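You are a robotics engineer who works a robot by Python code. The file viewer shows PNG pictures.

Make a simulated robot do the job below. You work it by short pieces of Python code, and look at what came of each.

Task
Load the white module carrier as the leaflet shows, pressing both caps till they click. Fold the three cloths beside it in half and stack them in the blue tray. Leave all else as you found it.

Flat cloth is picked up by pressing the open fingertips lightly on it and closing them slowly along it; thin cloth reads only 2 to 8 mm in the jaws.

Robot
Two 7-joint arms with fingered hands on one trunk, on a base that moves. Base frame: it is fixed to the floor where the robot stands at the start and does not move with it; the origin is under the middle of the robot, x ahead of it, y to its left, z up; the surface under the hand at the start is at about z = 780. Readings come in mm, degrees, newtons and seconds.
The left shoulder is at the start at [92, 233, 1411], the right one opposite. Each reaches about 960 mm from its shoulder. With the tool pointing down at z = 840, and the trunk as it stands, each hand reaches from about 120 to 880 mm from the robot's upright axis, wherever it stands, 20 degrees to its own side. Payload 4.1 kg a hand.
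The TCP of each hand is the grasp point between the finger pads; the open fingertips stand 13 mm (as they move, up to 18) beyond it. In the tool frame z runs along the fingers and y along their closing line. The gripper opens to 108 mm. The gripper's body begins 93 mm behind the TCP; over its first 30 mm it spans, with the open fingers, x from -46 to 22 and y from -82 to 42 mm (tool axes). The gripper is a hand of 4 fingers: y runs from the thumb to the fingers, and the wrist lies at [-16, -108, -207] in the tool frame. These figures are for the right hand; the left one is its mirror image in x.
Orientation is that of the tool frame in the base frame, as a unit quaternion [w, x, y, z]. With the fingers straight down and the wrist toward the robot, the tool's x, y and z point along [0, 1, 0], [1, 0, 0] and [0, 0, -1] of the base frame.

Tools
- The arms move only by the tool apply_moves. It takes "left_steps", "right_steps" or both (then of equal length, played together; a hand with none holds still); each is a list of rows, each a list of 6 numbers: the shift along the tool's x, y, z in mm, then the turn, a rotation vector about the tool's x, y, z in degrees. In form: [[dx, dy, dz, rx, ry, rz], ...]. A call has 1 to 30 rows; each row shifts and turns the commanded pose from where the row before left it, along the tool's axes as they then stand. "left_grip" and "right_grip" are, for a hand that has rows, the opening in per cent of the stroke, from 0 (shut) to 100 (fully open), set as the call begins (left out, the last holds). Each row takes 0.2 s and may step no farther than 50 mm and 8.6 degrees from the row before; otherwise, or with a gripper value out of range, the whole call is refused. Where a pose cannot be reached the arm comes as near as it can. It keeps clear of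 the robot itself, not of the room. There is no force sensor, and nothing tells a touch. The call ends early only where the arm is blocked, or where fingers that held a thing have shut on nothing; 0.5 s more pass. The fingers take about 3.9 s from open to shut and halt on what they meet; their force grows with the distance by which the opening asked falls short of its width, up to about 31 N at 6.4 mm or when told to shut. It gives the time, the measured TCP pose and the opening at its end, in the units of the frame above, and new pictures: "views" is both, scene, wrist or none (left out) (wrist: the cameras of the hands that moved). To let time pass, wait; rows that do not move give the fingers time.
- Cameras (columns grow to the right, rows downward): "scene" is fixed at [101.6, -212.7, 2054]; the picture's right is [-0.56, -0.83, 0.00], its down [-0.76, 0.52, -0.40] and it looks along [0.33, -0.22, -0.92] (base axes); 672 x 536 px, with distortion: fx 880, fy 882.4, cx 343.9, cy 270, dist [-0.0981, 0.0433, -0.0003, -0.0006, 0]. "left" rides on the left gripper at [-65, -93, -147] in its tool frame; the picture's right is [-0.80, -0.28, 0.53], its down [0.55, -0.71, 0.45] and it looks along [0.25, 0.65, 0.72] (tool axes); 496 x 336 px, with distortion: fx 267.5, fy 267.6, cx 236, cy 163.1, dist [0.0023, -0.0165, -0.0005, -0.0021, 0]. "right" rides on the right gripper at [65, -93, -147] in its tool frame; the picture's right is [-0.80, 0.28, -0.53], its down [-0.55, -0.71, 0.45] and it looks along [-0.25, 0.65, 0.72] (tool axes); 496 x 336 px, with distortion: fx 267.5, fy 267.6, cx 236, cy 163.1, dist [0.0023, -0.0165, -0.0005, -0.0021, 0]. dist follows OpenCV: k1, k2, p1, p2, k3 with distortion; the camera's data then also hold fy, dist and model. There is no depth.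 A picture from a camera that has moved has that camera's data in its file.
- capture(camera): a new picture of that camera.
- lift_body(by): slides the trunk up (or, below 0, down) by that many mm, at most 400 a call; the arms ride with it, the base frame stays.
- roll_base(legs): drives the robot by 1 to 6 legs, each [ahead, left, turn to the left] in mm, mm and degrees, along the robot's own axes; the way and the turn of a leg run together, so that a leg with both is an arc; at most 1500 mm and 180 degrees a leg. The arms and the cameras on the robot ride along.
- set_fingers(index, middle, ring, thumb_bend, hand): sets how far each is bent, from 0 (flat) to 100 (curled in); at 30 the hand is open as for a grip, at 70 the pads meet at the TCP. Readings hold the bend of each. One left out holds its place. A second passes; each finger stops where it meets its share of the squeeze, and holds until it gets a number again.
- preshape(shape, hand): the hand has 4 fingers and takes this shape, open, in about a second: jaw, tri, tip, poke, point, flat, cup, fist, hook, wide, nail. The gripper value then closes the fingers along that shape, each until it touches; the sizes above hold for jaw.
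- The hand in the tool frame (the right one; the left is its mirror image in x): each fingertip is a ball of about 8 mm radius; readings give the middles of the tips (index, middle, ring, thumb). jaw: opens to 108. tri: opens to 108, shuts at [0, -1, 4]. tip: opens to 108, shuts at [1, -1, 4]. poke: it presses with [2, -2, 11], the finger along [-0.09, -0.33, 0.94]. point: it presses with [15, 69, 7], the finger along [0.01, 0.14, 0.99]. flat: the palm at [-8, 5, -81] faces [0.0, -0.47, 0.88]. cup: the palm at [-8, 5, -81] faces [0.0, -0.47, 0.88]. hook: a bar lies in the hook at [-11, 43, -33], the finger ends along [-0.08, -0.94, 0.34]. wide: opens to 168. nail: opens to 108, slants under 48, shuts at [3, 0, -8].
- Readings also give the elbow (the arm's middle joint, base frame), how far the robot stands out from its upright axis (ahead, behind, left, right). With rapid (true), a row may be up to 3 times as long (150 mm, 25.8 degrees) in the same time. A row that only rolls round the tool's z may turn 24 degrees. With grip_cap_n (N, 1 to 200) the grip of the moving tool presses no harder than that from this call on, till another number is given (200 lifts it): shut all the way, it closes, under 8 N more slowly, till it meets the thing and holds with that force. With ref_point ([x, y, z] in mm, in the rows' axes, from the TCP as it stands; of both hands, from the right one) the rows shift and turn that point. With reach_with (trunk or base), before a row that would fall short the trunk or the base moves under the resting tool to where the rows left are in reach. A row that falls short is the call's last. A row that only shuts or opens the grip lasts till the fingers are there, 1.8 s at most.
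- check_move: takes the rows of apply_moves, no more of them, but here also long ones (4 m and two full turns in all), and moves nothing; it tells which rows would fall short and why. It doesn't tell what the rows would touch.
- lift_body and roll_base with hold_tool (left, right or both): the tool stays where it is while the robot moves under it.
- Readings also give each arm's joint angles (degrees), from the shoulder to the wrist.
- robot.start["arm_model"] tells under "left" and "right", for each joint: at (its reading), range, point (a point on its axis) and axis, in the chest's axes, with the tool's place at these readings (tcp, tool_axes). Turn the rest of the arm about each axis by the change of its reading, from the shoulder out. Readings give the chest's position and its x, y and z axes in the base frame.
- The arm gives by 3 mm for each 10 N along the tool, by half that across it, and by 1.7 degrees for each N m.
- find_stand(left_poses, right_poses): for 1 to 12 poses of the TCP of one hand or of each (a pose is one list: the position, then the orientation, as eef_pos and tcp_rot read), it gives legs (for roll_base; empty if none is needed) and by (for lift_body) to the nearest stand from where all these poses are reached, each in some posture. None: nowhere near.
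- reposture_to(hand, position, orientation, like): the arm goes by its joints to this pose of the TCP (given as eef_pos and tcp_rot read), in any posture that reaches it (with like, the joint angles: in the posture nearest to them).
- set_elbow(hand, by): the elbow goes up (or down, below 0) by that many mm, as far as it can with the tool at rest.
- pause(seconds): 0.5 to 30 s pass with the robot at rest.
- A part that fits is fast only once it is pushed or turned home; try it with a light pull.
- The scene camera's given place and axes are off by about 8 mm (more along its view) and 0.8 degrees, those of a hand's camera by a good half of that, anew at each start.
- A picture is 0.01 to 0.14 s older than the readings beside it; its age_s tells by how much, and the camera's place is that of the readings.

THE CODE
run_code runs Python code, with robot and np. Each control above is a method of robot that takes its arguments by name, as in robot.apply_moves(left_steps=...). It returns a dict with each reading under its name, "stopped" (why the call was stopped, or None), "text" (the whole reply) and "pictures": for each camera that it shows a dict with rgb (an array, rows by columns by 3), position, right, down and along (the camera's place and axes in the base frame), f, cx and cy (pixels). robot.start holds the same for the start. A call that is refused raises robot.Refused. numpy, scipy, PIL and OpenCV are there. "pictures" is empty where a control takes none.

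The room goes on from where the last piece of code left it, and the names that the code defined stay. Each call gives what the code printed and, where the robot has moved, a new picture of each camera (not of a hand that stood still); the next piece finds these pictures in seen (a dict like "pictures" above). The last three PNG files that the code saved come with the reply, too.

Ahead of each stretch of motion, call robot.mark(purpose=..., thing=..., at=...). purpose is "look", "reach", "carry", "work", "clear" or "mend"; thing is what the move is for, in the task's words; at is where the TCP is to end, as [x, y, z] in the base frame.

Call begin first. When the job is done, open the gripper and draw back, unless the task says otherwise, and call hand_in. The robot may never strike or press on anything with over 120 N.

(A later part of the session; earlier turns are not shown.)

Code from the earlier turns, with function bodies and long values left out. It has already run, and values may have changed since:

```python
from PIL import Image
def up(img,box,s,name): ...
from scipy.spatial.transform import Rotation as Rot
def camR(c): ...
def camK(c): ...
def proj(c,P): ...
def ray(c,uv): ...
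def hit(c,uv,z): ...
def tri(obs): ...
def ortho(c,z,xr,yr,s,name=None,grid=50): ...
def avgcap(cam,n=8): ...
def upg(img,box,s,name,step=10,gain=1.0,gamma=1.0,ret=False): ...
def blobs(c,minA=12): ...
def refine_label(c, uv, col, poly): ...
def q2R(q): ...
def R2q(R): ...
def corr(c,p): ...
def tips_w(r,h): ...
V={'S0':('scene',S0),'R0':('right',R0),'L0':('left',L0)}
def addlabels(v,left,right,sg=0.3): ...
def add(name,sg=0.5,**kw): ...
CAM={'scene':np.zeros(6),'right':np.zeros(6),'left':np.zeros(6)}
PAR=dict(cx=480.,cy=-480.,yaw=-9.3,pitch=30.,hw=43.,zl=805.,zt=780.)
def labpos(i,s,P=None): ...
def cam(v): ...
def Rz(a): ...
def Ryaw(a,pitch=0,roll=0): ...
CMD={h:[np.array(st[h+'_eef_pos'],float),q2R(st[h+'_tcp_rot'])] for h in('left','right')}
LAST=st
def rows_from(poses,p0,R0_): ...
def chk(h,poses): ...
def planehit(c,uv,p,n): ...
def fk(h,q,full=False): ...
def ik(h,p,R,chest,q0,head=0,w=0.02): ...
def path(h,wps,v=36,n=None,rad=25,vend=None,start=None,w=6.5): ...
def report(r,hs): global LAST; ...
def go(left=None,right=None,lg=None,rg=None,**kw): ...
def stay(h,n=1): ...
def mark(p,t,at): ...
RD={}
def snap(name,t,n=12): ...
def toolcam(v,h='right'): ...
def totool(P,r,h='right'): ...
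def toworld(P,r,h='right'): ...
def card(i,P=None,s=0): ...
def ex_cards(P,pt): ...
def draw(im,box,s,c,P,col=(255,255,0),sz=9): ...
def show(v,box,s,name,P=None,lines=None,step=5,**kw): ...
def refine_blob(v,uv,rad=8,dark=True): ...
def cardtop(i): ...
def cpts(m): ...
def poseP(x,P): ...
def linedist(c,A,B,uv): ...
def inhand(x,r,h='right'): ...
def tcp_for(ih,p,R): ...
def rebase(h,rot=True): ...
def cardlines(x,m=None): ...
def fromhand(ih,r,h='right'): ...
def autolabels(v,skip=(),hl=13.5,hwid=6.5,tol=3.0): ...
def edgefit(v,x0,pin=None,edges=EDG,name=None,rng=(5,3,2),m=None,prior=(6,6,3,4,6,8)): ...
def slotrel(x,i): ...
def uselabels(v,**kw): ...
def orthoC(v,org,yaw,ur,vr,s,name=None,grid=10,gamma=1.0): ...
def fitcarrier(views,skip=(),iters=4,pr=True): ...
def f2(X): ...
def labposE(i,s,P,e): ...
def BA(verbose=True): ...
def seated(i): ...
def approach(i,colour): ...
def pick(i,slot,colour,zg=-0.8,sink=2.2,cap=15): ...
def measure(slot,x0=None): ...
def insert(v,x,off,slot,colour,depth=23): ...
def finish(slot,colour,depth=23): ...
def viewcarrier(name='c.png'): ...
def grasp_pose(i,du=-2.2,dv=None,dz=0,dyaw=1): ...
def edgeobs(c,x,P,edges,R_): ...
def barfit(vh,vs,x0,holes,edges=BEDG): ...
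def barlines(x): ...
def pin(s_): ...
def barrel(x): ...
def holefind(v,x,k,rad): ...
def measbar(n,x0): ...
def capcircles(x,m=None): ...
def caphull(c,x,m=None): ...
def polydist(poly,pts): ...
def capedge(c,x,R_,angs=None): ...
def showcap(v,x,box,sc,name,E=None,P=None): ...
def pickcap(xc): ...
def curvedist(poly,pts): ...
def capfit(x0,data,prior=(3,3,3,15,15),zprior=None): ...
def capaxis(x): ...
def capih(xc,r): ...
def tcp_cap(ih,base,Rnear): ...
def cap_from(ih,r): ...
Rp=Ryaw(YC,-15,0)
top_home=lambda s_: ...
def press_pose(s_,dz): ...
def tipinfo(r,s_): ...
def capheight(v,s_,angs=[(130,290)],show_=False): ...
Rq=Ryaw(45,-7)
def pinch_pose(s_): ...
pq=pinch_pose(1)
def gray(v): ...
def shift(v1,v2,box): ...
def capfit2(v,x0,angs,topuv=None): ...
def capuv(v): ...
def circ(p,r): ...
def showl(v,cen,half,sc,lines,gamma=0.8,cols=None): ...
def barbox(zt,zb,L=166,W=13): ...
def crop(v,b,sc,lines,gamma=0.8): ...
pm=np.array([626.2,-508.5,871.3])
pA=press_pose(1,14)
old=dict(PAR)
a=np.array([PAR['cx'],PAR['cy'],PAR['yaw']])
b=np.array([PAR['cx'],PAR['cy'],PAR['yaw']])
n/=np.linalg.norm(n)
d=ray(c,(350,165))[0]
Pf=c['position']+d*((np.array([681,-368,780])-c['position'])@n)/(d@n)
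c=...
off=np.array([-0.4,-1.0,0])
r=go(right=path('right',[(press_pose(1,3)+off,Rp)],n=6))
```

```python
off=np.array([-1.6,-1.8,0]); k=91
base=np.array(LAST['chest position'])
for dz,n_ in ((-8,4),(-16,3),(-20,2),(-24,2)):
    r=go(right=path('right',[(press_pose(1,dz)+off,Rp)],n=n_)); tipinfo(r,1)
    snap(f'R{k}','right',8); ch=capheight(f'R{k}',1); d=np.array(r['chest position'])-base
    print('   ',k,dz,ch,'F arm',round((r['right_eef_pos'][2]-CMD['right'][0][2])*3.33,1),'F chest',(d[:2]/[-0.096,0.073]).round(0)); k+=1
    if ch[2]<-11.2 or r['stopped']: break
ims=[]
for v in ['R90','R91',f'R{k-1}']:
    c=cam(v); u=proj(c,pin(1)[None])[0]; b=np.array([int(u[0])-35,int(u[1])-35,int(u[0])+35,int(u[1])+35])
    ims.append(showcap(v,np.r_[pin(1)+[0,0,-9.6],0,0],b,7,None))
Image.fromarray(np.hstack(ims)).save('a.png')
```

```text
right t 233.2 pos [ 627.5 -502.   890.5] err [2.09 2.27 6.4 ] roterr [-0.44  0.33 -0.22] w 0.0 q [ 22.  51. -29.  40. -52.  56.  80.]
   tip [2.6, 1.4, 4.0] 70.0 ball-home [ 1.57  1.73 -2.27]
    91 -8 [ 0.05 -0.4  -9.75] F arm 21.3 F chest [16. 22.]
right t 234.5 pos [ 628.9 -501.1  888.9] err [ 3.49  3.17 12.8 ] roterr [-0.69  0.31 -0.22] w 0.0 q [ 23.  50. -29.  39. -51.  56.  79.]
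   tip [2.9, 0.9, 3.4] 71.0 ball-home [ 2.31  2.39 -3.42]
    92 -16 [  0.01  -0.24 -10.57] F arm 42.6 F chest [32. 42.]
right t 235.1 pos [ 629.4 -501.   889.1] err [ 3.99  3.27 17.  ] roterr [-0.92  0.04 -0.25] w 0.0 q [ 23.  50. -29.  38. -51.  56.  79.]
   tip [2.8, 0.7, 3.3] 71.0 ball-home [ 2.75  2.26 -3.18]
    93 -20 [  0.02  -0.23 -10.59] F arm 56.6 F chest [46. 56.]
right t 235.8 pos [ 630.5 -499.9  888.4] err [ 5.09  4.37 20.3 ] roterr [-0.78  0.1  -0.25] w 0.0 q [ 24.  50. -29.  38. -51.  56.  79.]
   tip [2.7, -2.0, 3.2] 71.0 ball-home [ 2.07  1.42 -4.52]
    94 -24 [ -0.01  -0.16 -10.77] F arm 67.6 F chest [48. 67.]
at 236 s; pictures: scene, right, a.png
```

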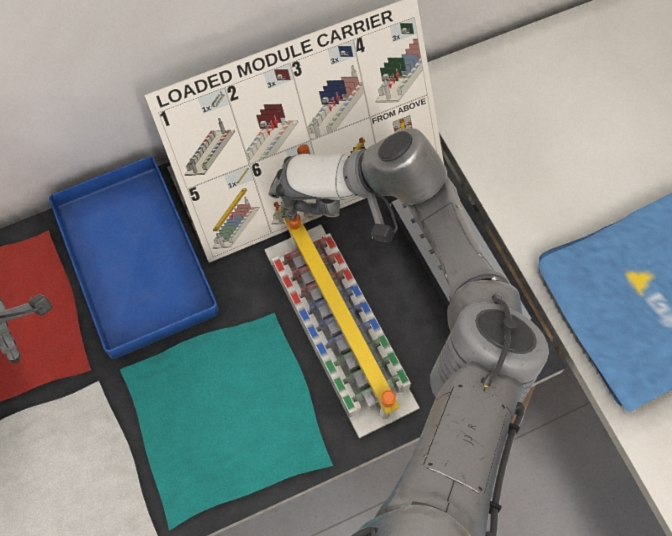

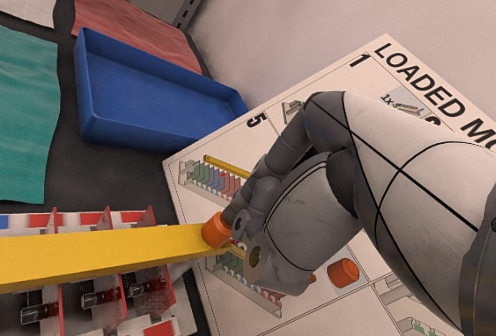

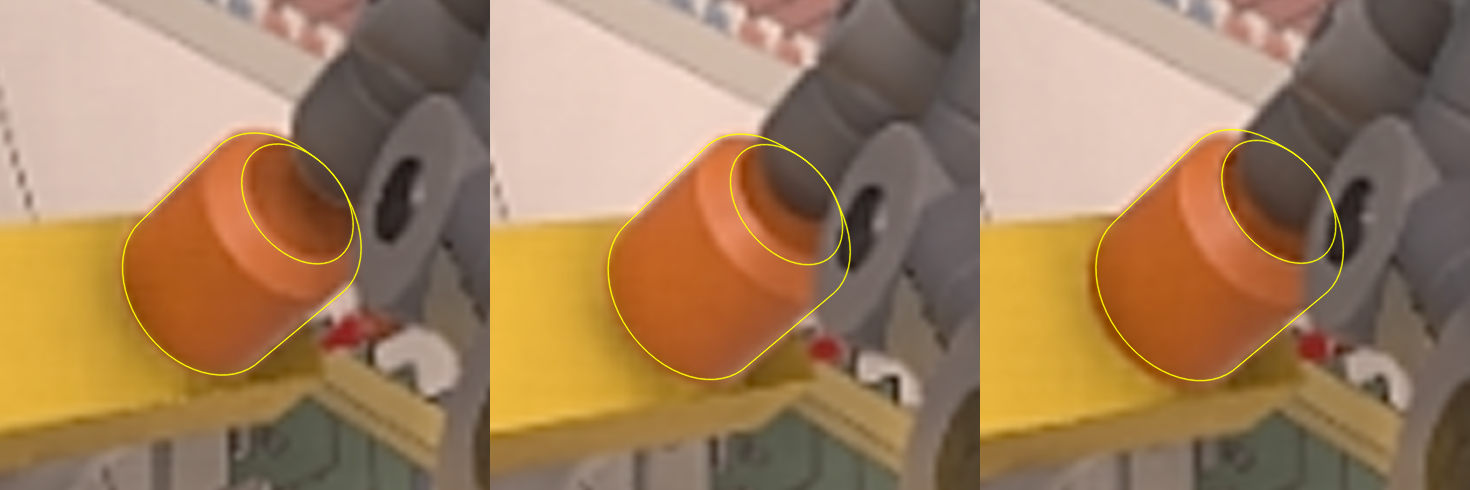

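```python
mark('work','far cap',press_pose(1,14))
r=go(right=path('right',[(press_pose(1,1)+off,Rp),(press_pose(1,20)+[-0.4,-1,0],Rp)],v=10,rad=3)); tipinfo(r,1)
snap('R95','right',12); snap('S95','scene',8); print(capheight('R95',1))
print('far plate',shift('S89','S95',[262,236,295,275]),'near',shift('S89','S95',[350,385,420,440]),'cap',shift('S89','S95',[284,212,303,230]))
ims=[]
for v in ['R89','R95']:
    c=cam(v); u=proj(c,pin(1)[None])[0]; b=np.array([int(u[0])-30,int(u[1])-30,int(u[0])+30,int(u[1])+30])
    ims.append(showcap(v,np.r_[pin(1)+[0,0,-9.6],0,0],b,11,None))
Image.fromarray(np.hstack(ims)).save('a.png')
```

```text
right t 237.7 pos [ 627.5 -502.2  912.5] err [0.89 1.27 0.4 ] roterr [ 0.26  0.16 -0.17] w 0.0 q [ 21.  53. -26.  46. -55.  55.  86.]
   tip [2.5, -1.0, 3.2] 71.0 ball-home [-0.16 -0.37 19.85]
[  0.02  -0.15 -11.08]
far plate (array([ 0.03, -0.03], dtype=float32), 0.999) near (array([0.  , 0.01], dtype=float32), 1.0) cap (array([ 0.14, -0.01], dtype=float32), 0.638)
at 238 s; pictures: scene, right, a.png
```

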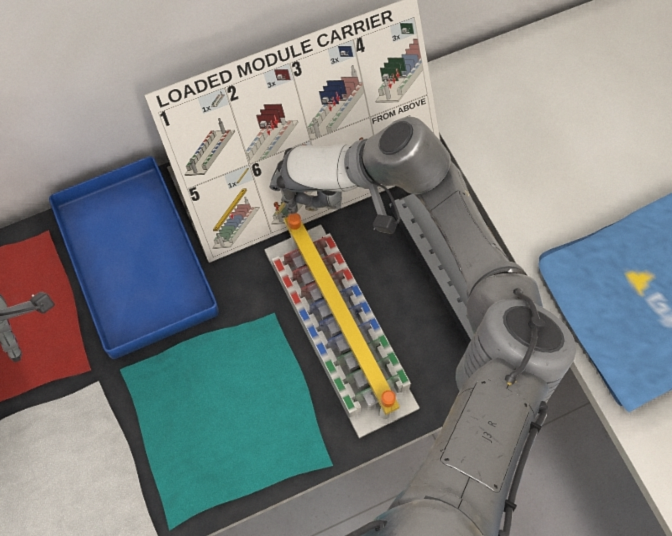

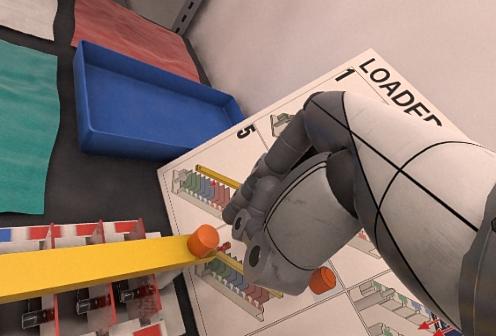

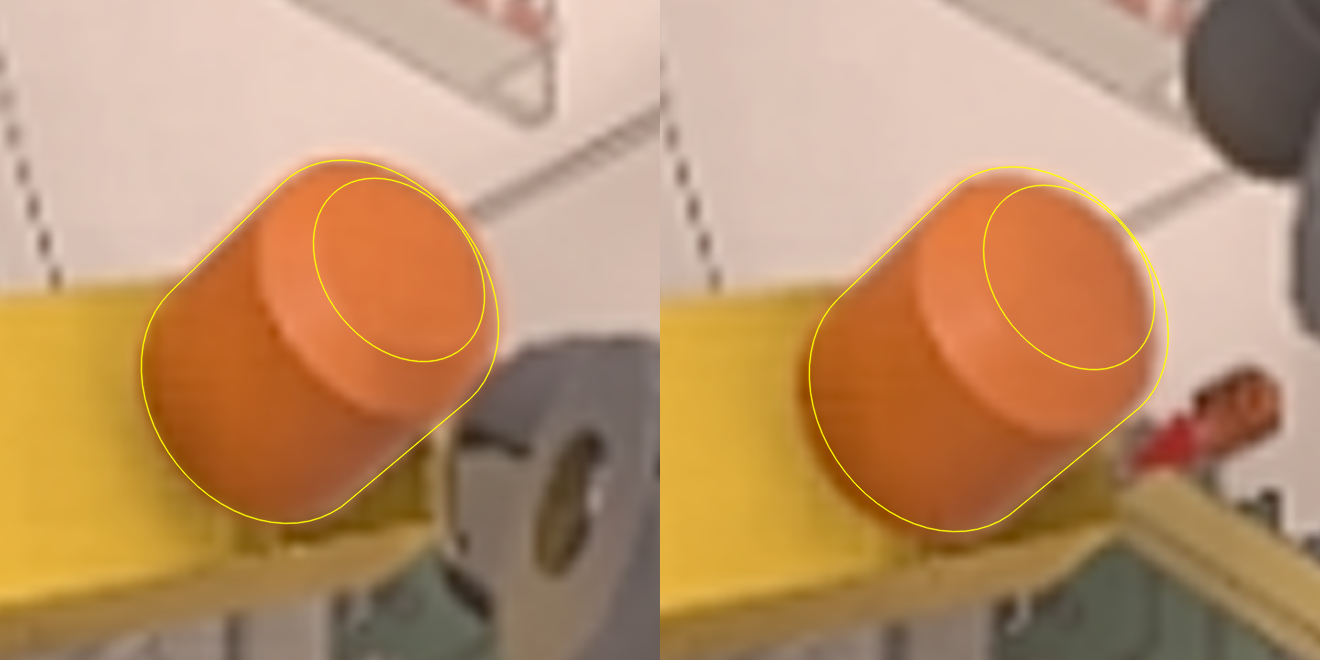

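```python
pq=pinch_pose(1)+[0,-1.5,-0.8]
mark('reach','far cap',pq)
r=robot.preshape(shape='tri',hand='right'); report(r,['right'])
e=np.array([0.9,0.9,0])
r=go(right=path('right',[(pq-e+[0,0,14],Rq),(pq-e,Rq)],n=11,rad=6),rg=34)
print(tips_w(r,'right')-pin(1), r['chest position'])
mark('work','far cap',pq+[0,0,2.5])
r=go(right=stay('right',1),rg=0,grip_cap_n=10); print(r['chest position'])
snap('R96','right',10); snap('S96','scene',8)
p0=CMD['right'][0].copy()
r=go(right=path('right',[(p0+[0,0,2.8],Rq)],n=3)); print(r['chest position'])
snap('R97','right',10); snap('S97','scene',8)
print('cap',shift('R96','R97',[222,198,250,220]),'rail',shift('R96','R97',[100,190,165,215]),'leaf',shift('R96','R97',[180,130,225,175]))
print('far plate',shift('S96','S97',[262,236,295,275]),'near',shift('S96','S97',[350,385,420,440]))
Image.fromarray(np.hstack([upg(V[v][1]['rgb'],np.array([150,170,290,310]),5,None,0,ret=True,gamma=0.8) for v in ['R96','R97']])).save('a.png')
```

```text
right t 238.6 pos [ 627.7 -501.8  912.4] err [1.09 1.67 0.3 ] roterr [ 0.11  0.1  -0.18] w 101.8 q [ 21.  53. -26.  46. -55.  55.  86.]
right t 241.3 pos [ 624.5 -502.   878.8] err [1.04 1.99 0.2 ] roterr [-0.01  0.19 -0.34] w 37.4 q [ 24.  53. -32.  43. -60.  53.  89.]
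[[ 11.08  23.21   5.15]
 [ 24.82  10.09   4.94]
 [  7.86 -31.79  63.94]
 [-18.74 -22.48  -0.14]] [6.1, -3.3, 1388.9]
right t 243.2 pos [ 624.9 -501.6  878.5] err [ 1.44  2.39 -0.1 ] roterr [-0.16  0.13 -0.34] w 13.7 q [ 24.  53. -32.  43. -60.  53.  89.]
[6.5, -3.1, 1388.9]
right t 244.3 pos [ 624.8 -502.3  879.6] err [ 1.34  1.69 -1.8 ] roterr [-0.    0.19 -0.23] w 12.7 q [ 24.  53. -32.  44. -60.  53.  90.]
[7.3, -4.0, 1388.8]
cap (array([-0.4 ,  0.39], dtype=float32), 0.89) rail (array([-0.21,  0.57], dtype=float32), 0.963) leaf (array([-0.44, -0.17], dtype=float32), 0.979)
far plate (array([ 0.45, -0.3 ], dtype=float32), 0.98) near (array([ 0.01, -0.03], dtype=float32), 0.999)
at 244 s; pictures: scene, right, a.png
```

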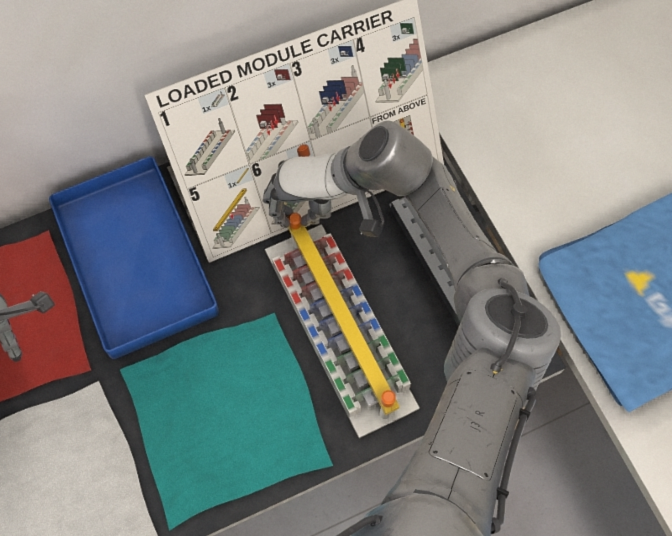

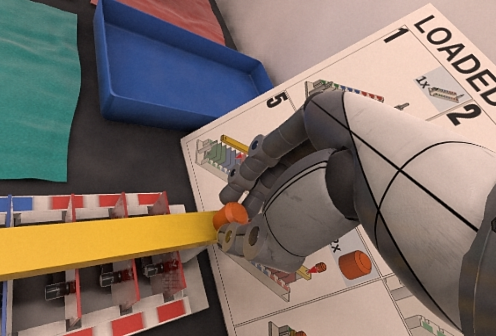

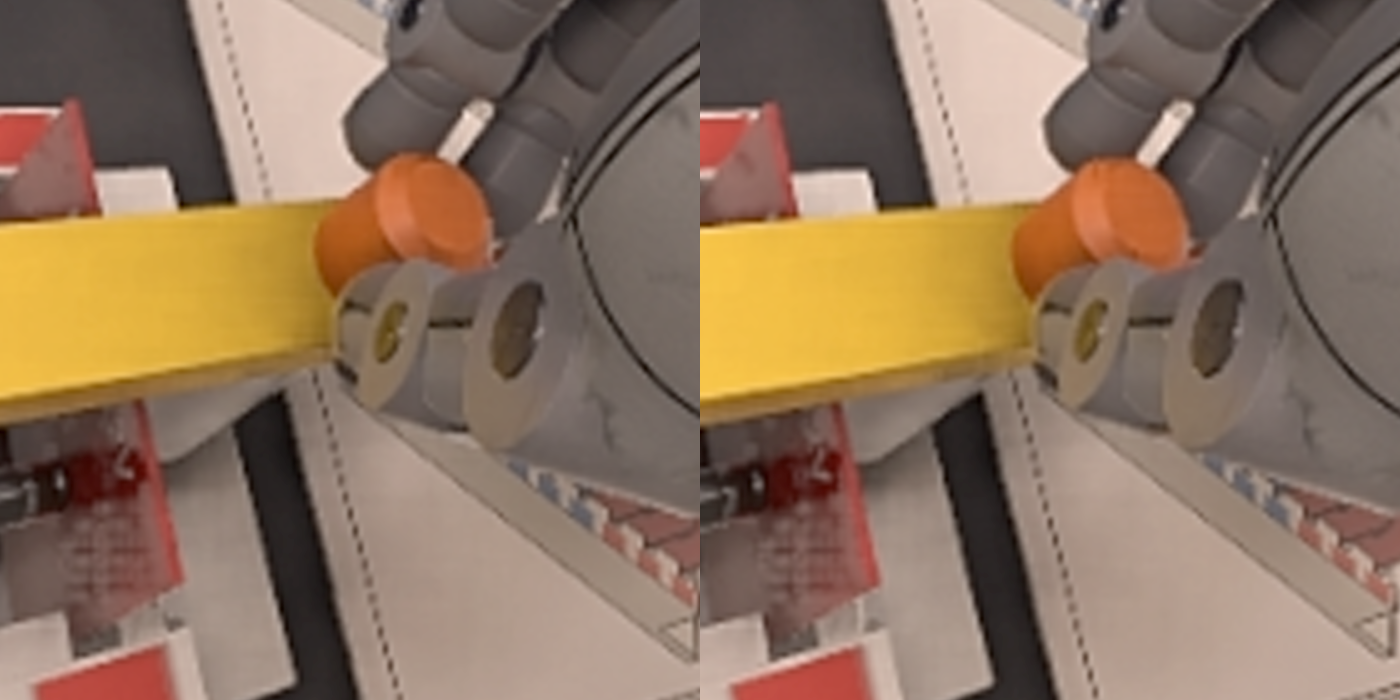

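```python
mark('clear','far cap',p0+[0,0,30])
r=go(right=[(p0+[0,0.4,0.6],Rq),(p0+[0,0.6,0],Rq),(p0+[0,0.6,0],Rq),(p0+[0,0.6,0.5],Rq)],rg=36)
pn2=pin(-1)+[-0.8,-1.4,6.0]
mark('reach','near cap',pn2)
pa=CMD['right'][0].copy()
r=go(right=path('right',[(pa+[0,0,34],Rq),(pn2+[0,0,34],Rq),(pn2+[0,0,12],Rq)],v=40,rad=16))
snap('R98','right',12); snap('S98','scene',8)
old=dict(PAR)
fitcarrier(['S95']); a=np.array([PAR['cx'],PAR['cy'],PAR['yaw']])
fitcarrier(['S98']); b=np.array([PAR['cx'],PAR['cy'],PAR['yaw']])
PAR.update(cx=old['cx']+b[0]-a[0],cy=old['cy']+b[1]-a[1],yaw=old['yaw']+b[2]-a[2]); print(b-a,pin(1),pin(-1))
print(capheight('R98',-1))
```

```text
right t 245.6 pos [ 624.2 -501.6  879.6] err [0.74 1.79 0.5 ] roterr [-0.01  0.19 -0.34] w 37.6 q [ 24.  53. -32.  43. -60.  53.  90.]
right t 248.7 pos [ 322.5 -459.6  892.1] err [0.8 1.2 1.2] roterr [-0.09 -0.03 -0.25] w 39.5 q [-32.  66. -11.  97. -57.  32.  89.]
carrier [ 474.15 -479.78   -7.66] n 18 rms 0.08
carrier [ 474.06 -480.25   -7.82] n 15 rms 0.08
[-0.09 -0.47 -0.16] [ 625.63 -501.06  872.9 ] [ 322.47 -459.46  872.9 ]
[ 0.03 -0.65 -8.58]
at 249 s; pictures: scene, right
```

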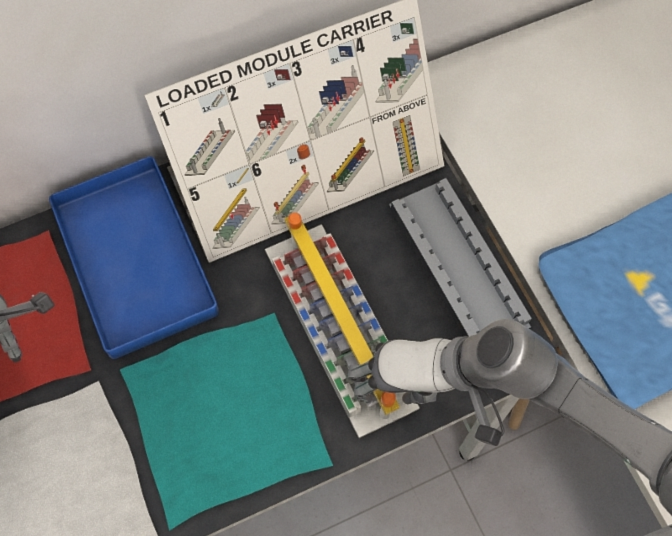

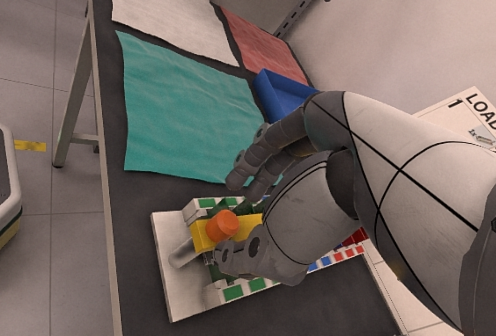

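```python
e=np.array([0.8,1.2,1.0])
pn3=pn2+[0,-0.7,0.8]-e
r=go(right=path('right',[(pn3,Rq)],n=3)); print(r['chest position'])
mark('work','near cap',pn3+[0,0,2.8])
r=go(right=stay('right',1),rg=0,grip_cap_n=10); print(r['chest position'])
snap('R99','right',10); snap('S99','scene',8)
p0=CMD['right'][0].copy()
r=go(right=path('right',[(p0+[0,0,2.8],Rq)],n=3)); print(r['chest position'])
snap('R100','right',10); snap('S100','scene',8)
print('cap',shift('R99','R100',[222,198,250,220]),'plate',shift('R99','R100',[150,230,190,300]))
print('far plate',shift('S99','S100',[262,236,295,275]),'near',shift('S99','S100',[340,400,375,440]))
Image.fromarray(np.hstack([upg(V[v][1]['rgb'],np.array([150,170,290,310]),5,None,0,ret=True,gamma=0.8) for v in ['R99','R100']])).save('a.png')
```

```text
right t 250.2 pos [ 322.1 -461.3  878.8] err [1.2 1.4 0.1] roterr [-0.16  0.13 -0.34] w 39.5 q [-31.  65. -12.  95. -57.  33.  88.]
[4.0, -3.4, 1389.2]
right t 252.3 pos [ 322.1 -461.2  878.7] err [ 1.2  1.5 -0. ] roterr [-0.16  0.13 -0.34] w 12.3 q [-31.  65. -12.  95. -57.  33.  88.]
[4.1, -3.2, 1389.2]
right t 253.4 pos [ 322.4 -461.5  881.6] err [1.5 1.2 0.1] roterr [-0.16  0.13 -0.34] w 12.3 q [-31.  65. -12.  95. -57.  33.  88.]
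[4.0, -3.2, 1389.2]
cap (array([0.09, 0.15], dtype=float32), 0.922) plate (array([-1.86,  0.68], dtype=float32), 0.994)
far plate (array([-0.,  0.], dtype=float32), 1.0) near (array([0.04, 0.07], dtype=float32), 0.997)
at 253 s; pictures: scene, right, a.png
```

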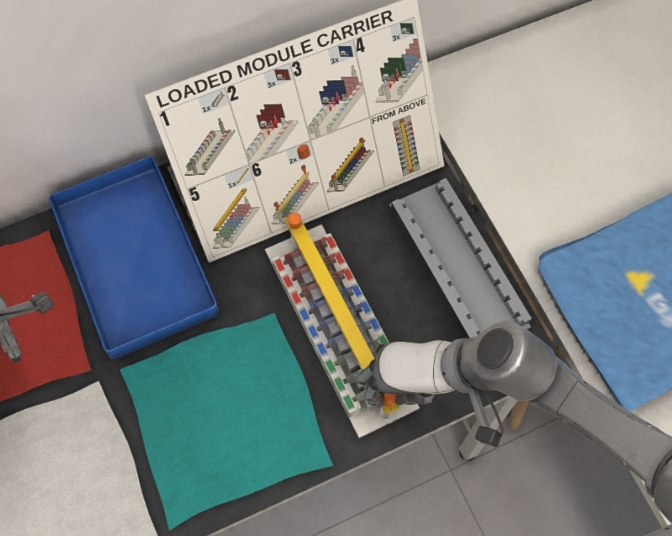

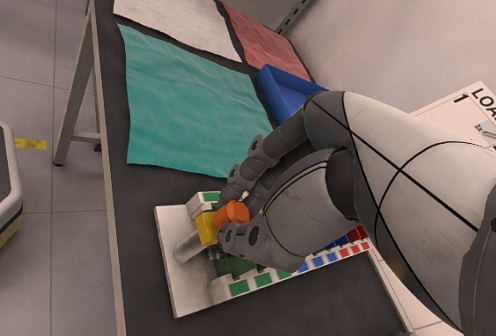

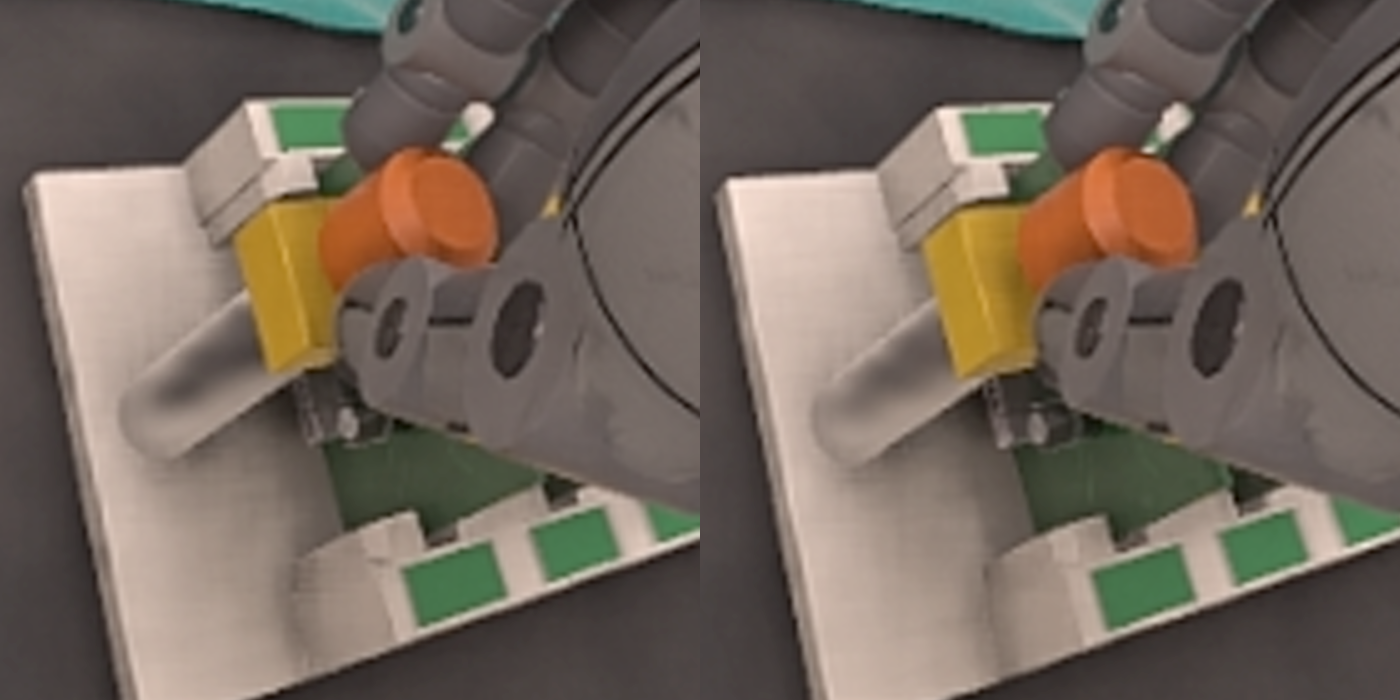

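```python
mark('mend','near cap',p0+[0,0,12.8])
r=go(right=path('right',[(p0+[0,0,12.8],Rq)],n=4))
snap('R101','right',10)
def capmid(v,s_,dz):
    x0=np.r_[pin(s_)+[0,0,-9.7+dz],0,0]
    x,E,sd=capfit2(v,x0,[(150,360),(0,15)])
    c=cam(v); Rm=Rot.from_rotvec(np.radians([x[3],x[4],0])).as_matrix()
    return [ (hit(c,proj(c,(x[:3]+Rm@[0,0,hh])[None])[0],x0[2]+hh)-pin(s_))[:2].round(2) for hh in (0,10,19)]
print(capmid('R99',-1,0)); print(capmid('R101',-1,RD['R101']['right_eef_pos'][2]-RD['R99']['right_eef_pos'][2]))
Image.fromarray(np.hstack([upg(V[v][1]['rgb'],np.array([185,180,265,260]),8,None,0,ret=True,gamma=0.8) for v in ['R99','R101']])).save('a.png')
```

```text
right t 254.7 pos [ 322.1 -462.2  892. ] err [1.2 0.5 0.5] roterr [-0.09 -0.03 -0.25] w 12.0 q [-32.  66. -11.  96. -57.  32.  89.]
[array([ 1.08, -0.52]), array([ 0.78, -0.49]), array([ 0.54, -0.47])]
[array([ 0.62, -1.79]), array([ 0.77, -1.68]), array([ 0.93, -1.58])]
at 255 s; pictures: scene, right, a.png
```

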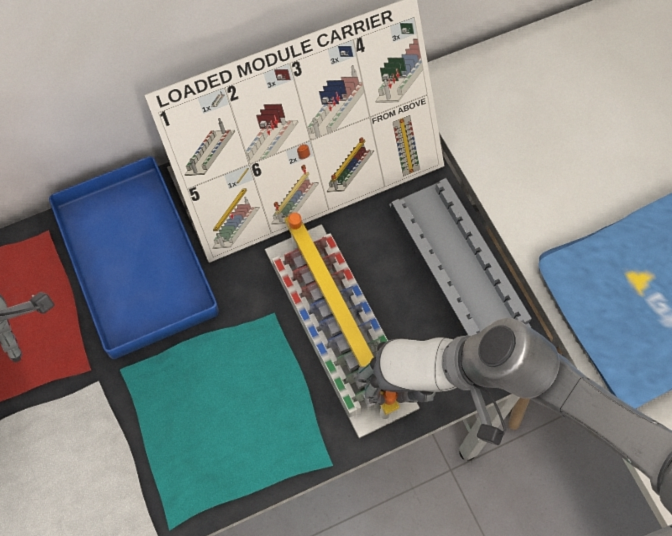

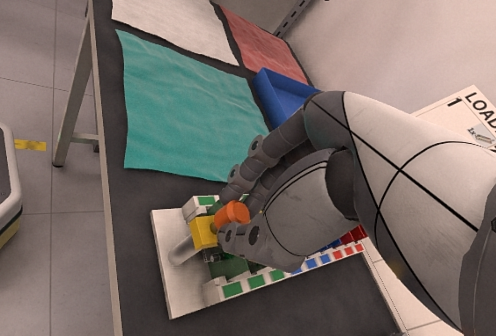

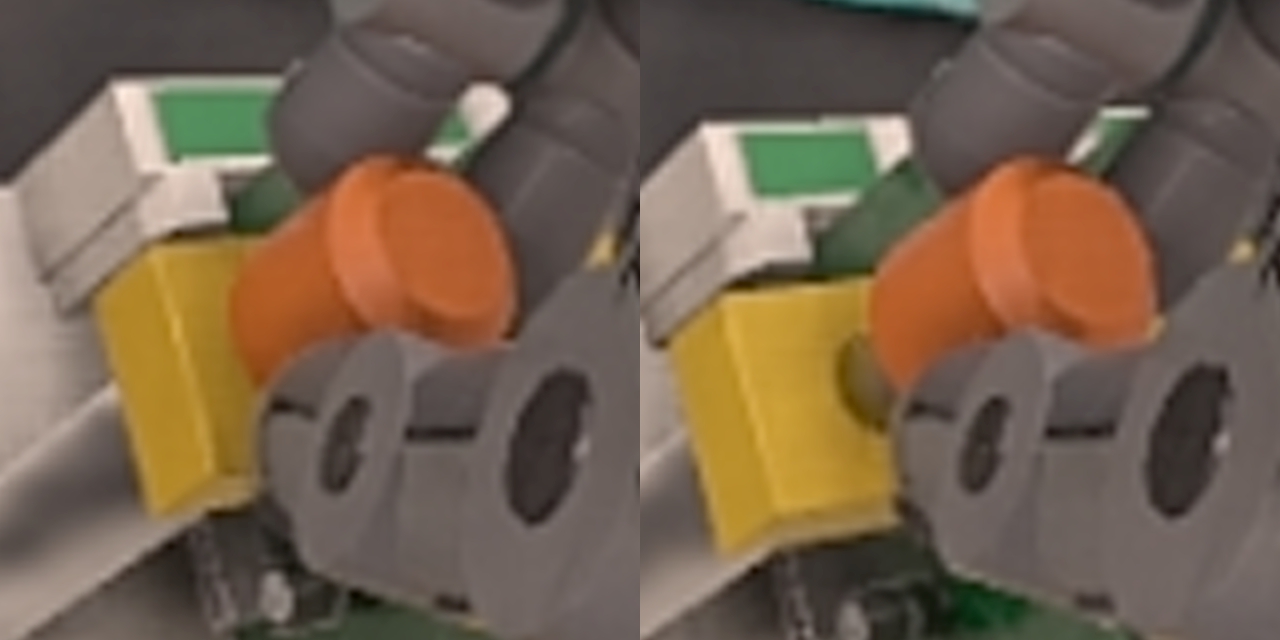

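```python
pd=p0+[0.1,0.8,0]
r=go(right=path('right',[(pd+[0,0,12],Rq),(pd+[0,0,-1.5],Rq)],n=8,rad=1)); print(r['chest position'])
snap('R102','right',8); print(capmid('R102',-1,0))
if r['right_eef_pos'][2]<879.6:
    r=go(right=[(pd+[0,0,-0.6],Rq),(pd+[0,0,0],Rq),(pd+[0,0,0.5],Rq)],rg=36)
    pA=press_pose(-1,22)
    r=go(right=path('right',[(CMD['right'][0]+[0,0,18],Rq),(pA,Rp)],v=12,rad=8))
    snap('R103','right',12); print(capheight('R103',-1))
```

```text
right t 256.8 pos [ 321.9 -461.   877.9] err [0.9 0.9 0.7] roterr [-0.09 -0.03 -0.25] w 11.6 q [-30.  65. -13.  95. -57.  33.  87.]
[4.0, -3.2, 1389.3]
[array([ 0.32, -0.59]), array([ 0.28, -0.49]), array([ 0.27, -0.4 ])]
right t 258.9 pos [ 321.9 -460.4  879.5] err [0.9 1.5 0.3] roterr [-0.09 -0.03 -0.25] w 39.5 q [-31.  65. -13.  95. -57.  32.  88.]
right t 260.4 pos [ 324.8 -461.1  913.9] err [ 1.1   0.66 -0.2 ] roterr [ 0.1   0.08 -0.03] w 39.5 q [-35.  61.  -5.  96. -50.  38.  80.]
[-0.06 -0.2  -9.69]
at 260 s; pictures: scene, right
```

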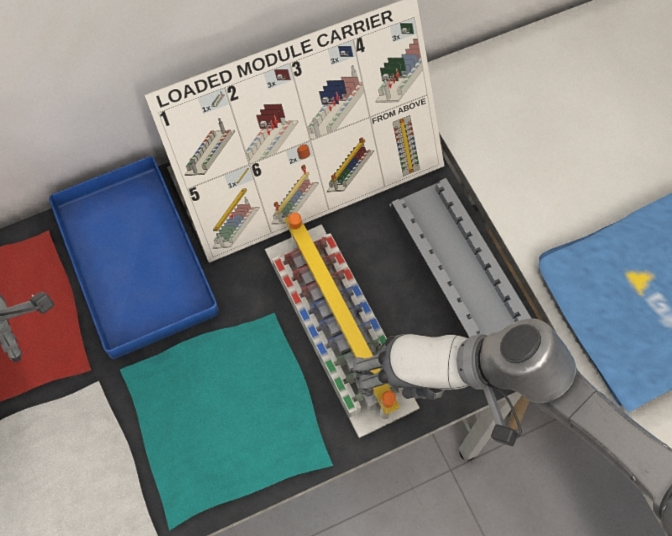

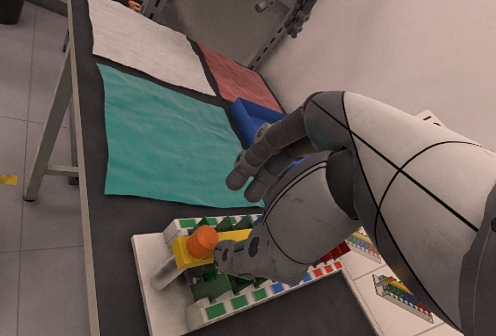

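```python
mark('work','near cap',press_pose(-1,0))
r=robot.preshape(shape='poke',hand='right'); report(r,['right'])
off=np.array([-1.3,-1.3,0])
r=go(right=path('right',[(press_pose(-1,3)+off,Rp)],n=6)); tipinfo(r,-1)
base=np.array(r['chest position']); k=104
for dz,n_ in ((-8,4),(-20,4)):
    r=go(right=path('right',[(press_pose(-1,dz)+off,Rp)],n=n_)); tipinfo(r,-1)
    snap(f'R{k}','right',8); ch=capheight(f'R{k}',-1); d=np.array(r['chest position'])-base
    print('   ',k,dz,ch,'F arm',round((r['right_eef_pos'][2]-CMD['right'][0][2])*3.33,1),d); k+=1
ims=[]
for v in ['R103','R104','R105']:
    c=cam(v); u=proj(c,pin(-1)[None])[0]; b=np.array([int(u[0])-35,int(u[1])-35,int(u[0])+35,int(u[1])+35])
    ims.append(showcap(v,np.r_[pin(-1)+[0,0,-9.6],0,0],b,7,None))
Image.fromarray(np.hstack(ims)).save('a.png')
```

```text
right t 262.0 pos [ 324.4 -461.3  913.8] err [ 0.7   0.46 -0.3 ] roterr [-0.15  0.05  0.07] w 0.0 q [-35.  61.  -4.  96. -50.  38.  80.]
right t 263.6 pos [ 323.5 -461.8  895.1] err [ 1.1   1.26 -0.  ] roterr [-0.1   0.15  0.08] w 0.0 q [-34.  59.  -6.  93. -50.  39.  78.]
   tip [1.3, 1.4, 2.7] 71.0 ball-home [1.56 0.04 3.56]
right t 264.9 pos [ 325.4 -461.7  890.5] err [3.   1.36 6.4 ] roterr [-0.47  0.16  0.23] w 0.0 q [-33.  59.  -6.  92. -50.  39.  77.]
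   tip [2.0, 0.8, 3.8] 70.0 ball-home [ 2.78  0.44 -2.24]
    104 -8 [ 0.01 -0.12 -9.63] F arm 21.3 [-0.8  1.8  0.1]
right t 266.3 pos [ 326.9 -460.3  888.8] err [ 4.5   2.76 16.7 ] roterr [-0.92 -0.01  0.1 ] w 0.0 q [-32.  58.  -7.  91. -50.  40.  77.]
   tip [2.3, 0.1, 3.2] 71.0 ball-home [ 3.5   1.48 -3.55]
    105 -20 [  0.05  -0.29 -10.93] F arm 55.6 [-2.6  4.   0.3]
at 266 s; pictures: scene, right, a.png
```

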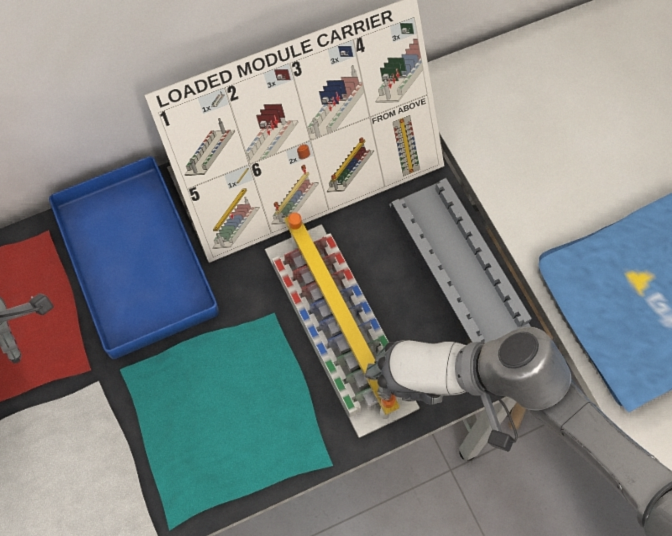

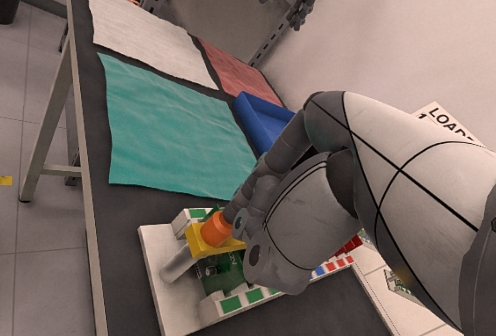

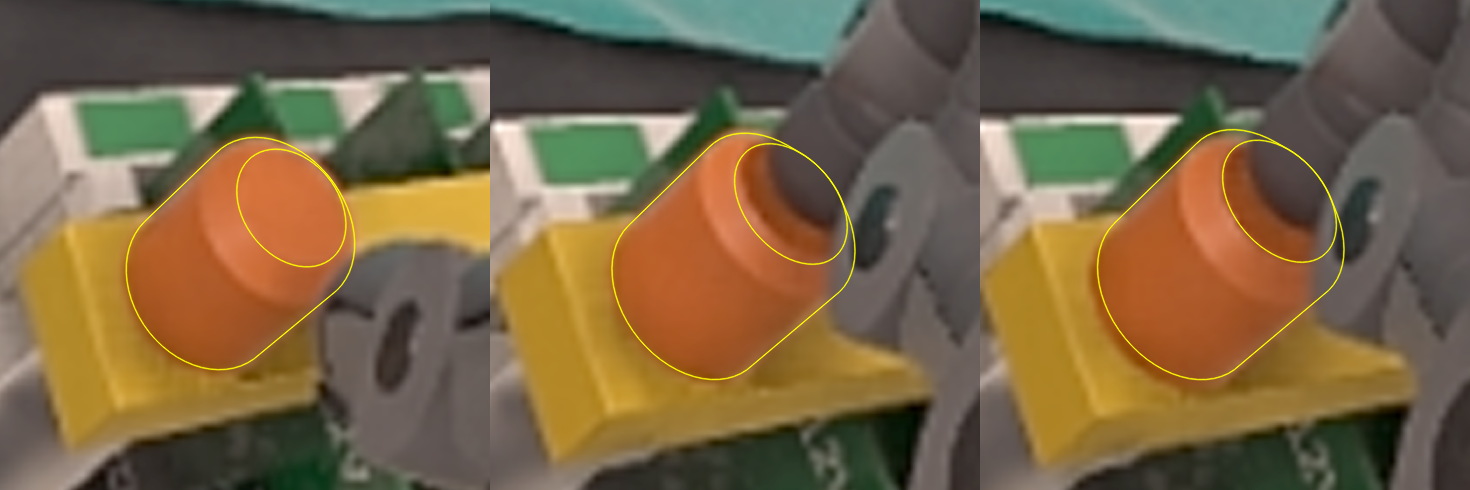

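```python
r=go(right=path('right',[(press_pose(-1,1)+off,Rp),(press_pose(-1,20)+[-0.4,-1,0],Rp)],v=10,rad=3))
snap('R106','right',12); ch=capheight('R106',-1); print(ch)
if ch[2]<-10.4:
    pn4=p0+[0,0.3,-1.0]
    mark('reach','near cap',pn4)
    r=robot.preshape(shape='tri',hand='right'); report(r,['right'])
    r=go(right=path('right',[(pn4+[0,0,14],Rq),(pn4,Rq)],n=11,rad=6),rg=34); print(r['chest position'])
    mark('work','near cap',pn4+[0,0,2.8])
    r=go(right=stay('right',1),rg=0,grip_cap_n=10); print(r['chest position'])
    snap('R107','right',10); snap('S107','scene',8)
    r=go(right=path('right',[(pn4+[0,0,2.8],Rq)],n=3)); print(r['chest position'])
    snap('R108','right',10); snap('S108','scene',8)
    print('cap',shift('R107','R108',[222,198,250,220]),'plate',shift('R107','R108',[150,230,190,300]))
    Image.fromarray(np.hstack([upg(V[v][1]['rgb'],np.array([150,170,290,310]),5,None,0,ret=True,gamma=0.8) for v in ['R107','R108']])).save('a.png')
```

```text
right t 268.2 pos [ 324.8 -461.5  912.9] err [1.5  1.26 0.8 ] roterr [-0.15  0.05  0.07] w 0.0 q [-35.  61.  -4.  96. -50.  38.  80.]
[ -0.03  -0.35 -10.49]
right t 269.1 pos [ 324.4 -461.4  912.7] err [1.1  1.36 0.6 ] roterr [-0.15  0.05  0.07] w 103.4 q [-35.  61.  -4.  96. -50.  38.  80.]
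right t 271.5 pos [ 322.2 -461.1  878.3] err [1.3 1.3 0.6] roterr [-0.03 -0.18 -0.11] w 36.3 q [-31.  65. -13.  95. -57.  32.  88.]
[4.1, -3.4, 1389.3]
right t 273.4 pos [ 321.9 -462.   877.6] err [ 1.   0.4 -0.1] roterr [ 0.12 -0.12 -0.15] w 12.9 q [-31.  65. -13.  95. -57.  32.  88.]
[4.0, -3.8, 1389.3]
right t 274.5 pos [ 322.2 -461.8  878.3] err [ 1.3  0.6 -2.2] roterr [ 0.12 -0.12 -0.15] w 12.5 q [-31.  65. -13.  95. -57.  32.  88.]
[3.9, -4.2, 1389.2]
cap (array([-0.66,  0.55], dtype=float32), 0.974) plate (array([-0.5 ,  0.36], dtype=float32), 0.991)
at 275 s; pictures: scene, right, a.png
```

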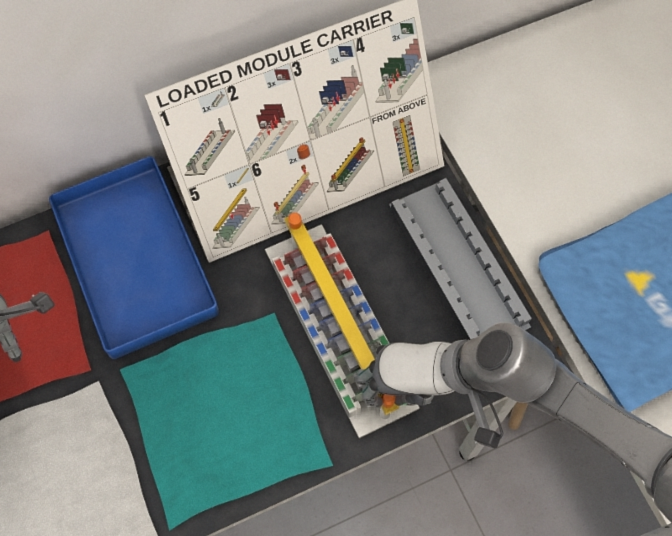

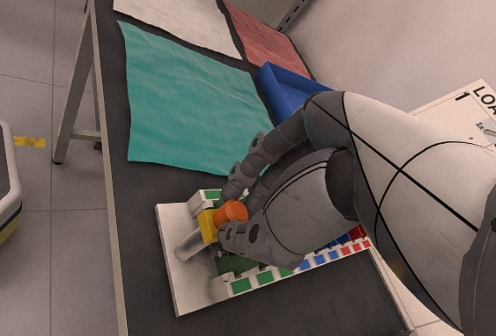

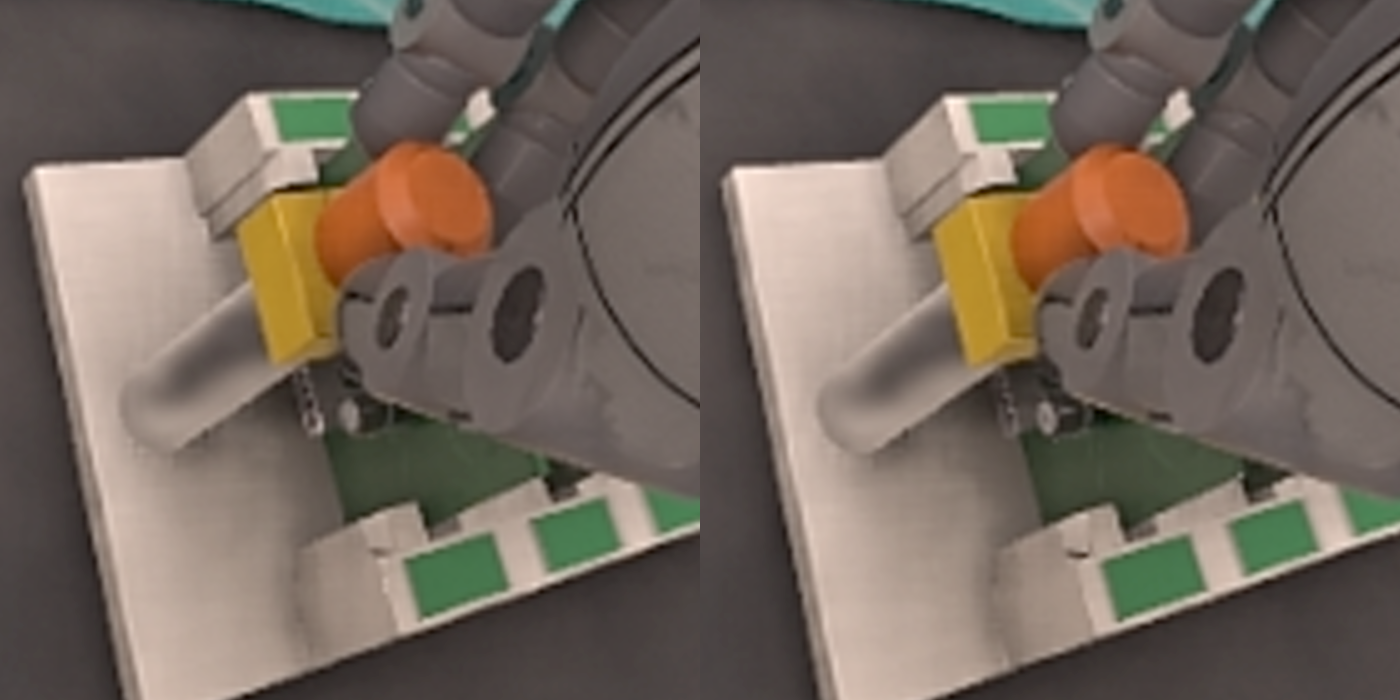

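```python
print(CAM)
ortho(cam('R106'),781,(250,1000),(-420,260),1.3,'a.png')
ortho(cam('L65'),781,(500,1000),(-420,160),1.5,'b.png')
ortho(cam('S98'),781,(250,1000),(-420,260),1.3,'c.png')
```

```text
{'scene': array([ 9.81, -3.  , -2.84, -0.09, -0.42,  0.25]), 'right': array([-0.93, -0.05, -7.25,  0.32, -0.  , -0.3 ]), 'left': array([-0.23,  0.53, -0.86,  0.15, -0.03, -0.04])}
at 275 s; pictures: a.png, b.png, c.png
```

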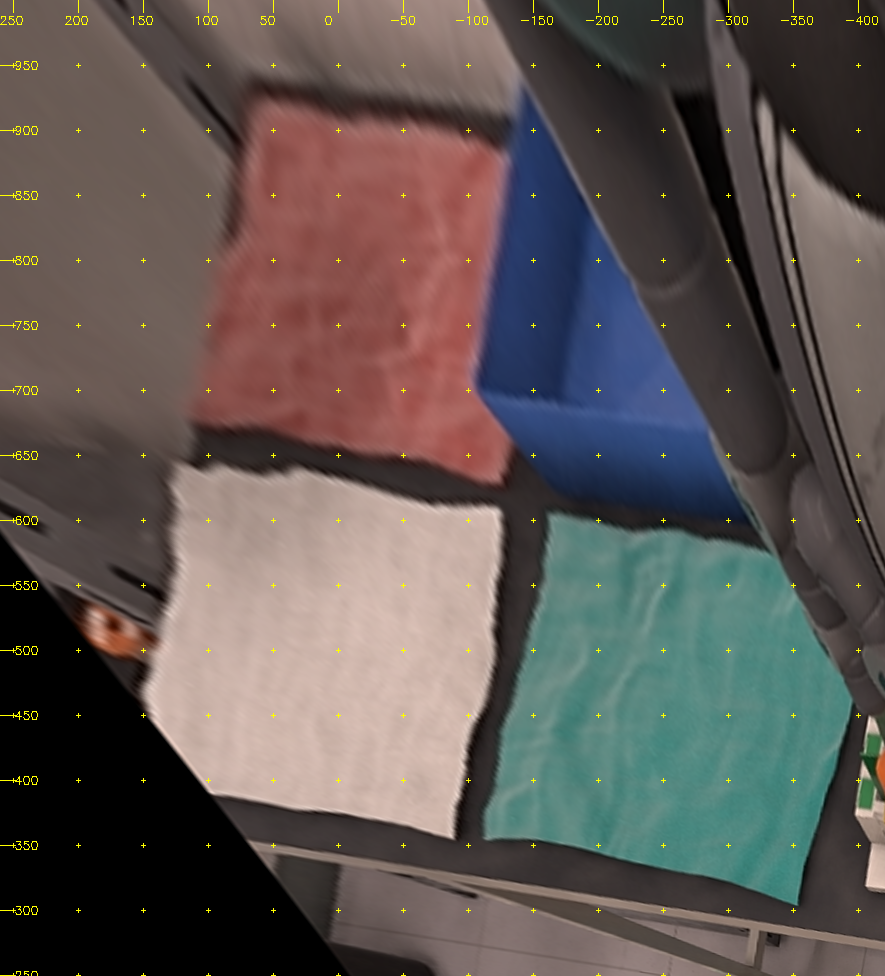

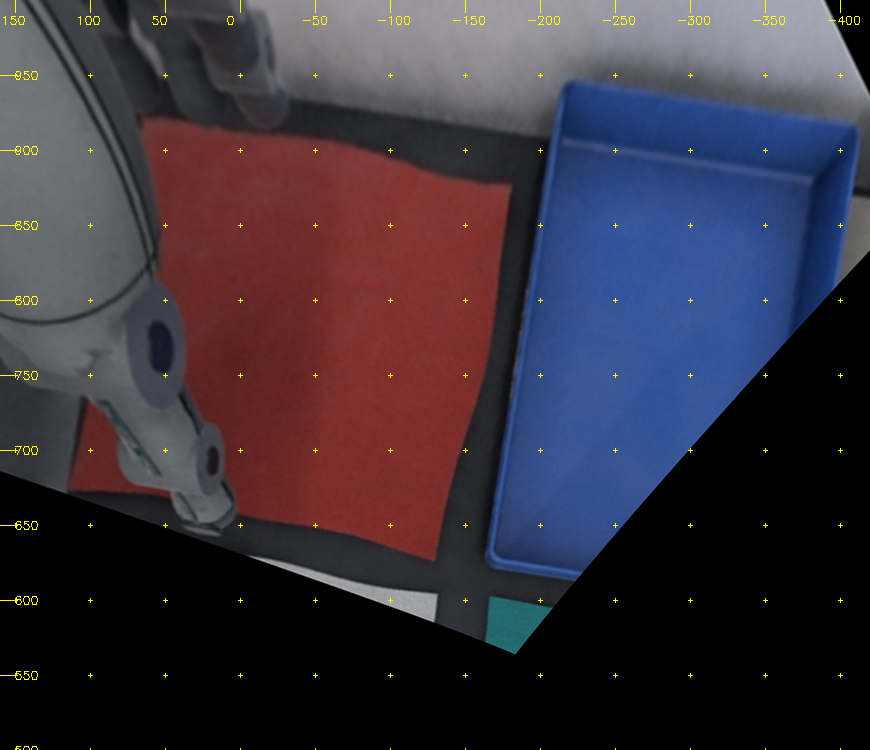

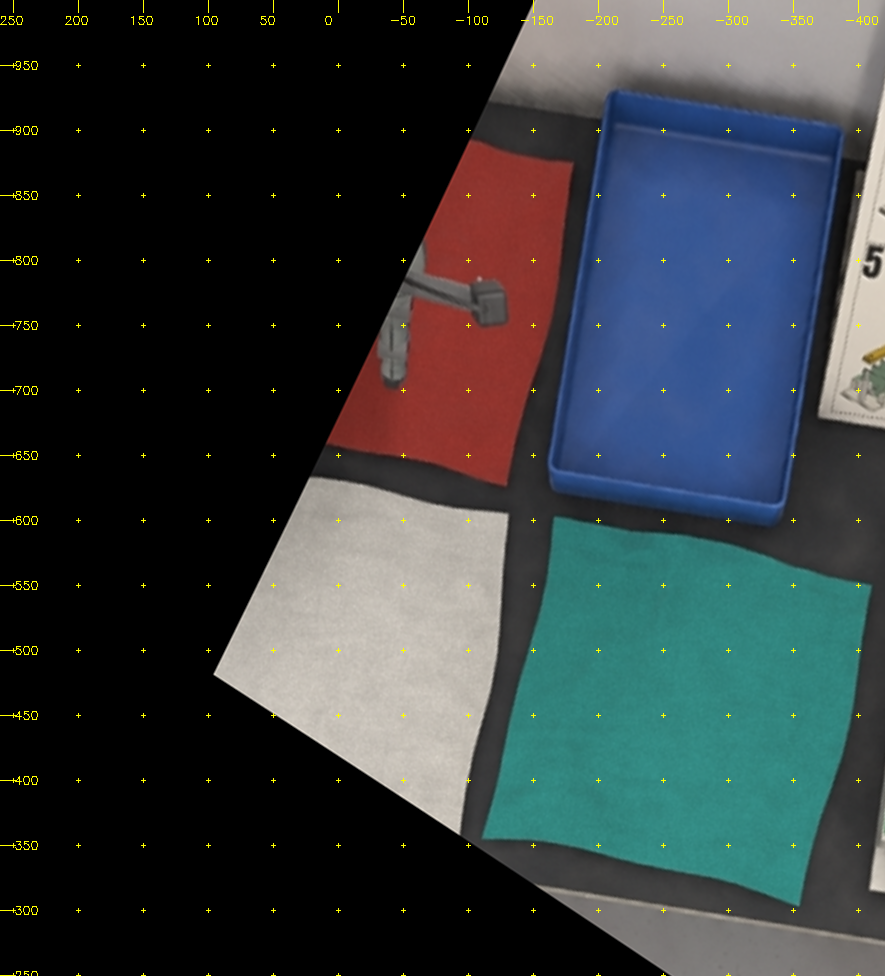

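```python
Image.fromarray(upg(V['R106'][1]['rgb'],np.array([0,0,400,336]),3,None,20,ret=True,gamma=0.7)).save('a.png')
Image.fromarray(upg(V['R53'][1]['rgb'],np.array([0,0,400,336]),3,None,20,ret=True,gamma=0.7)).save('b.png')
Image.fromarray(upg(V['R44'][1]['rgb'],np.array([0,0,496,336]),3,None,20,ret=True,gamma=0.7)).save('c.png')
```

```text
at 275 s; pictures: a.png, b.png, c.png
```

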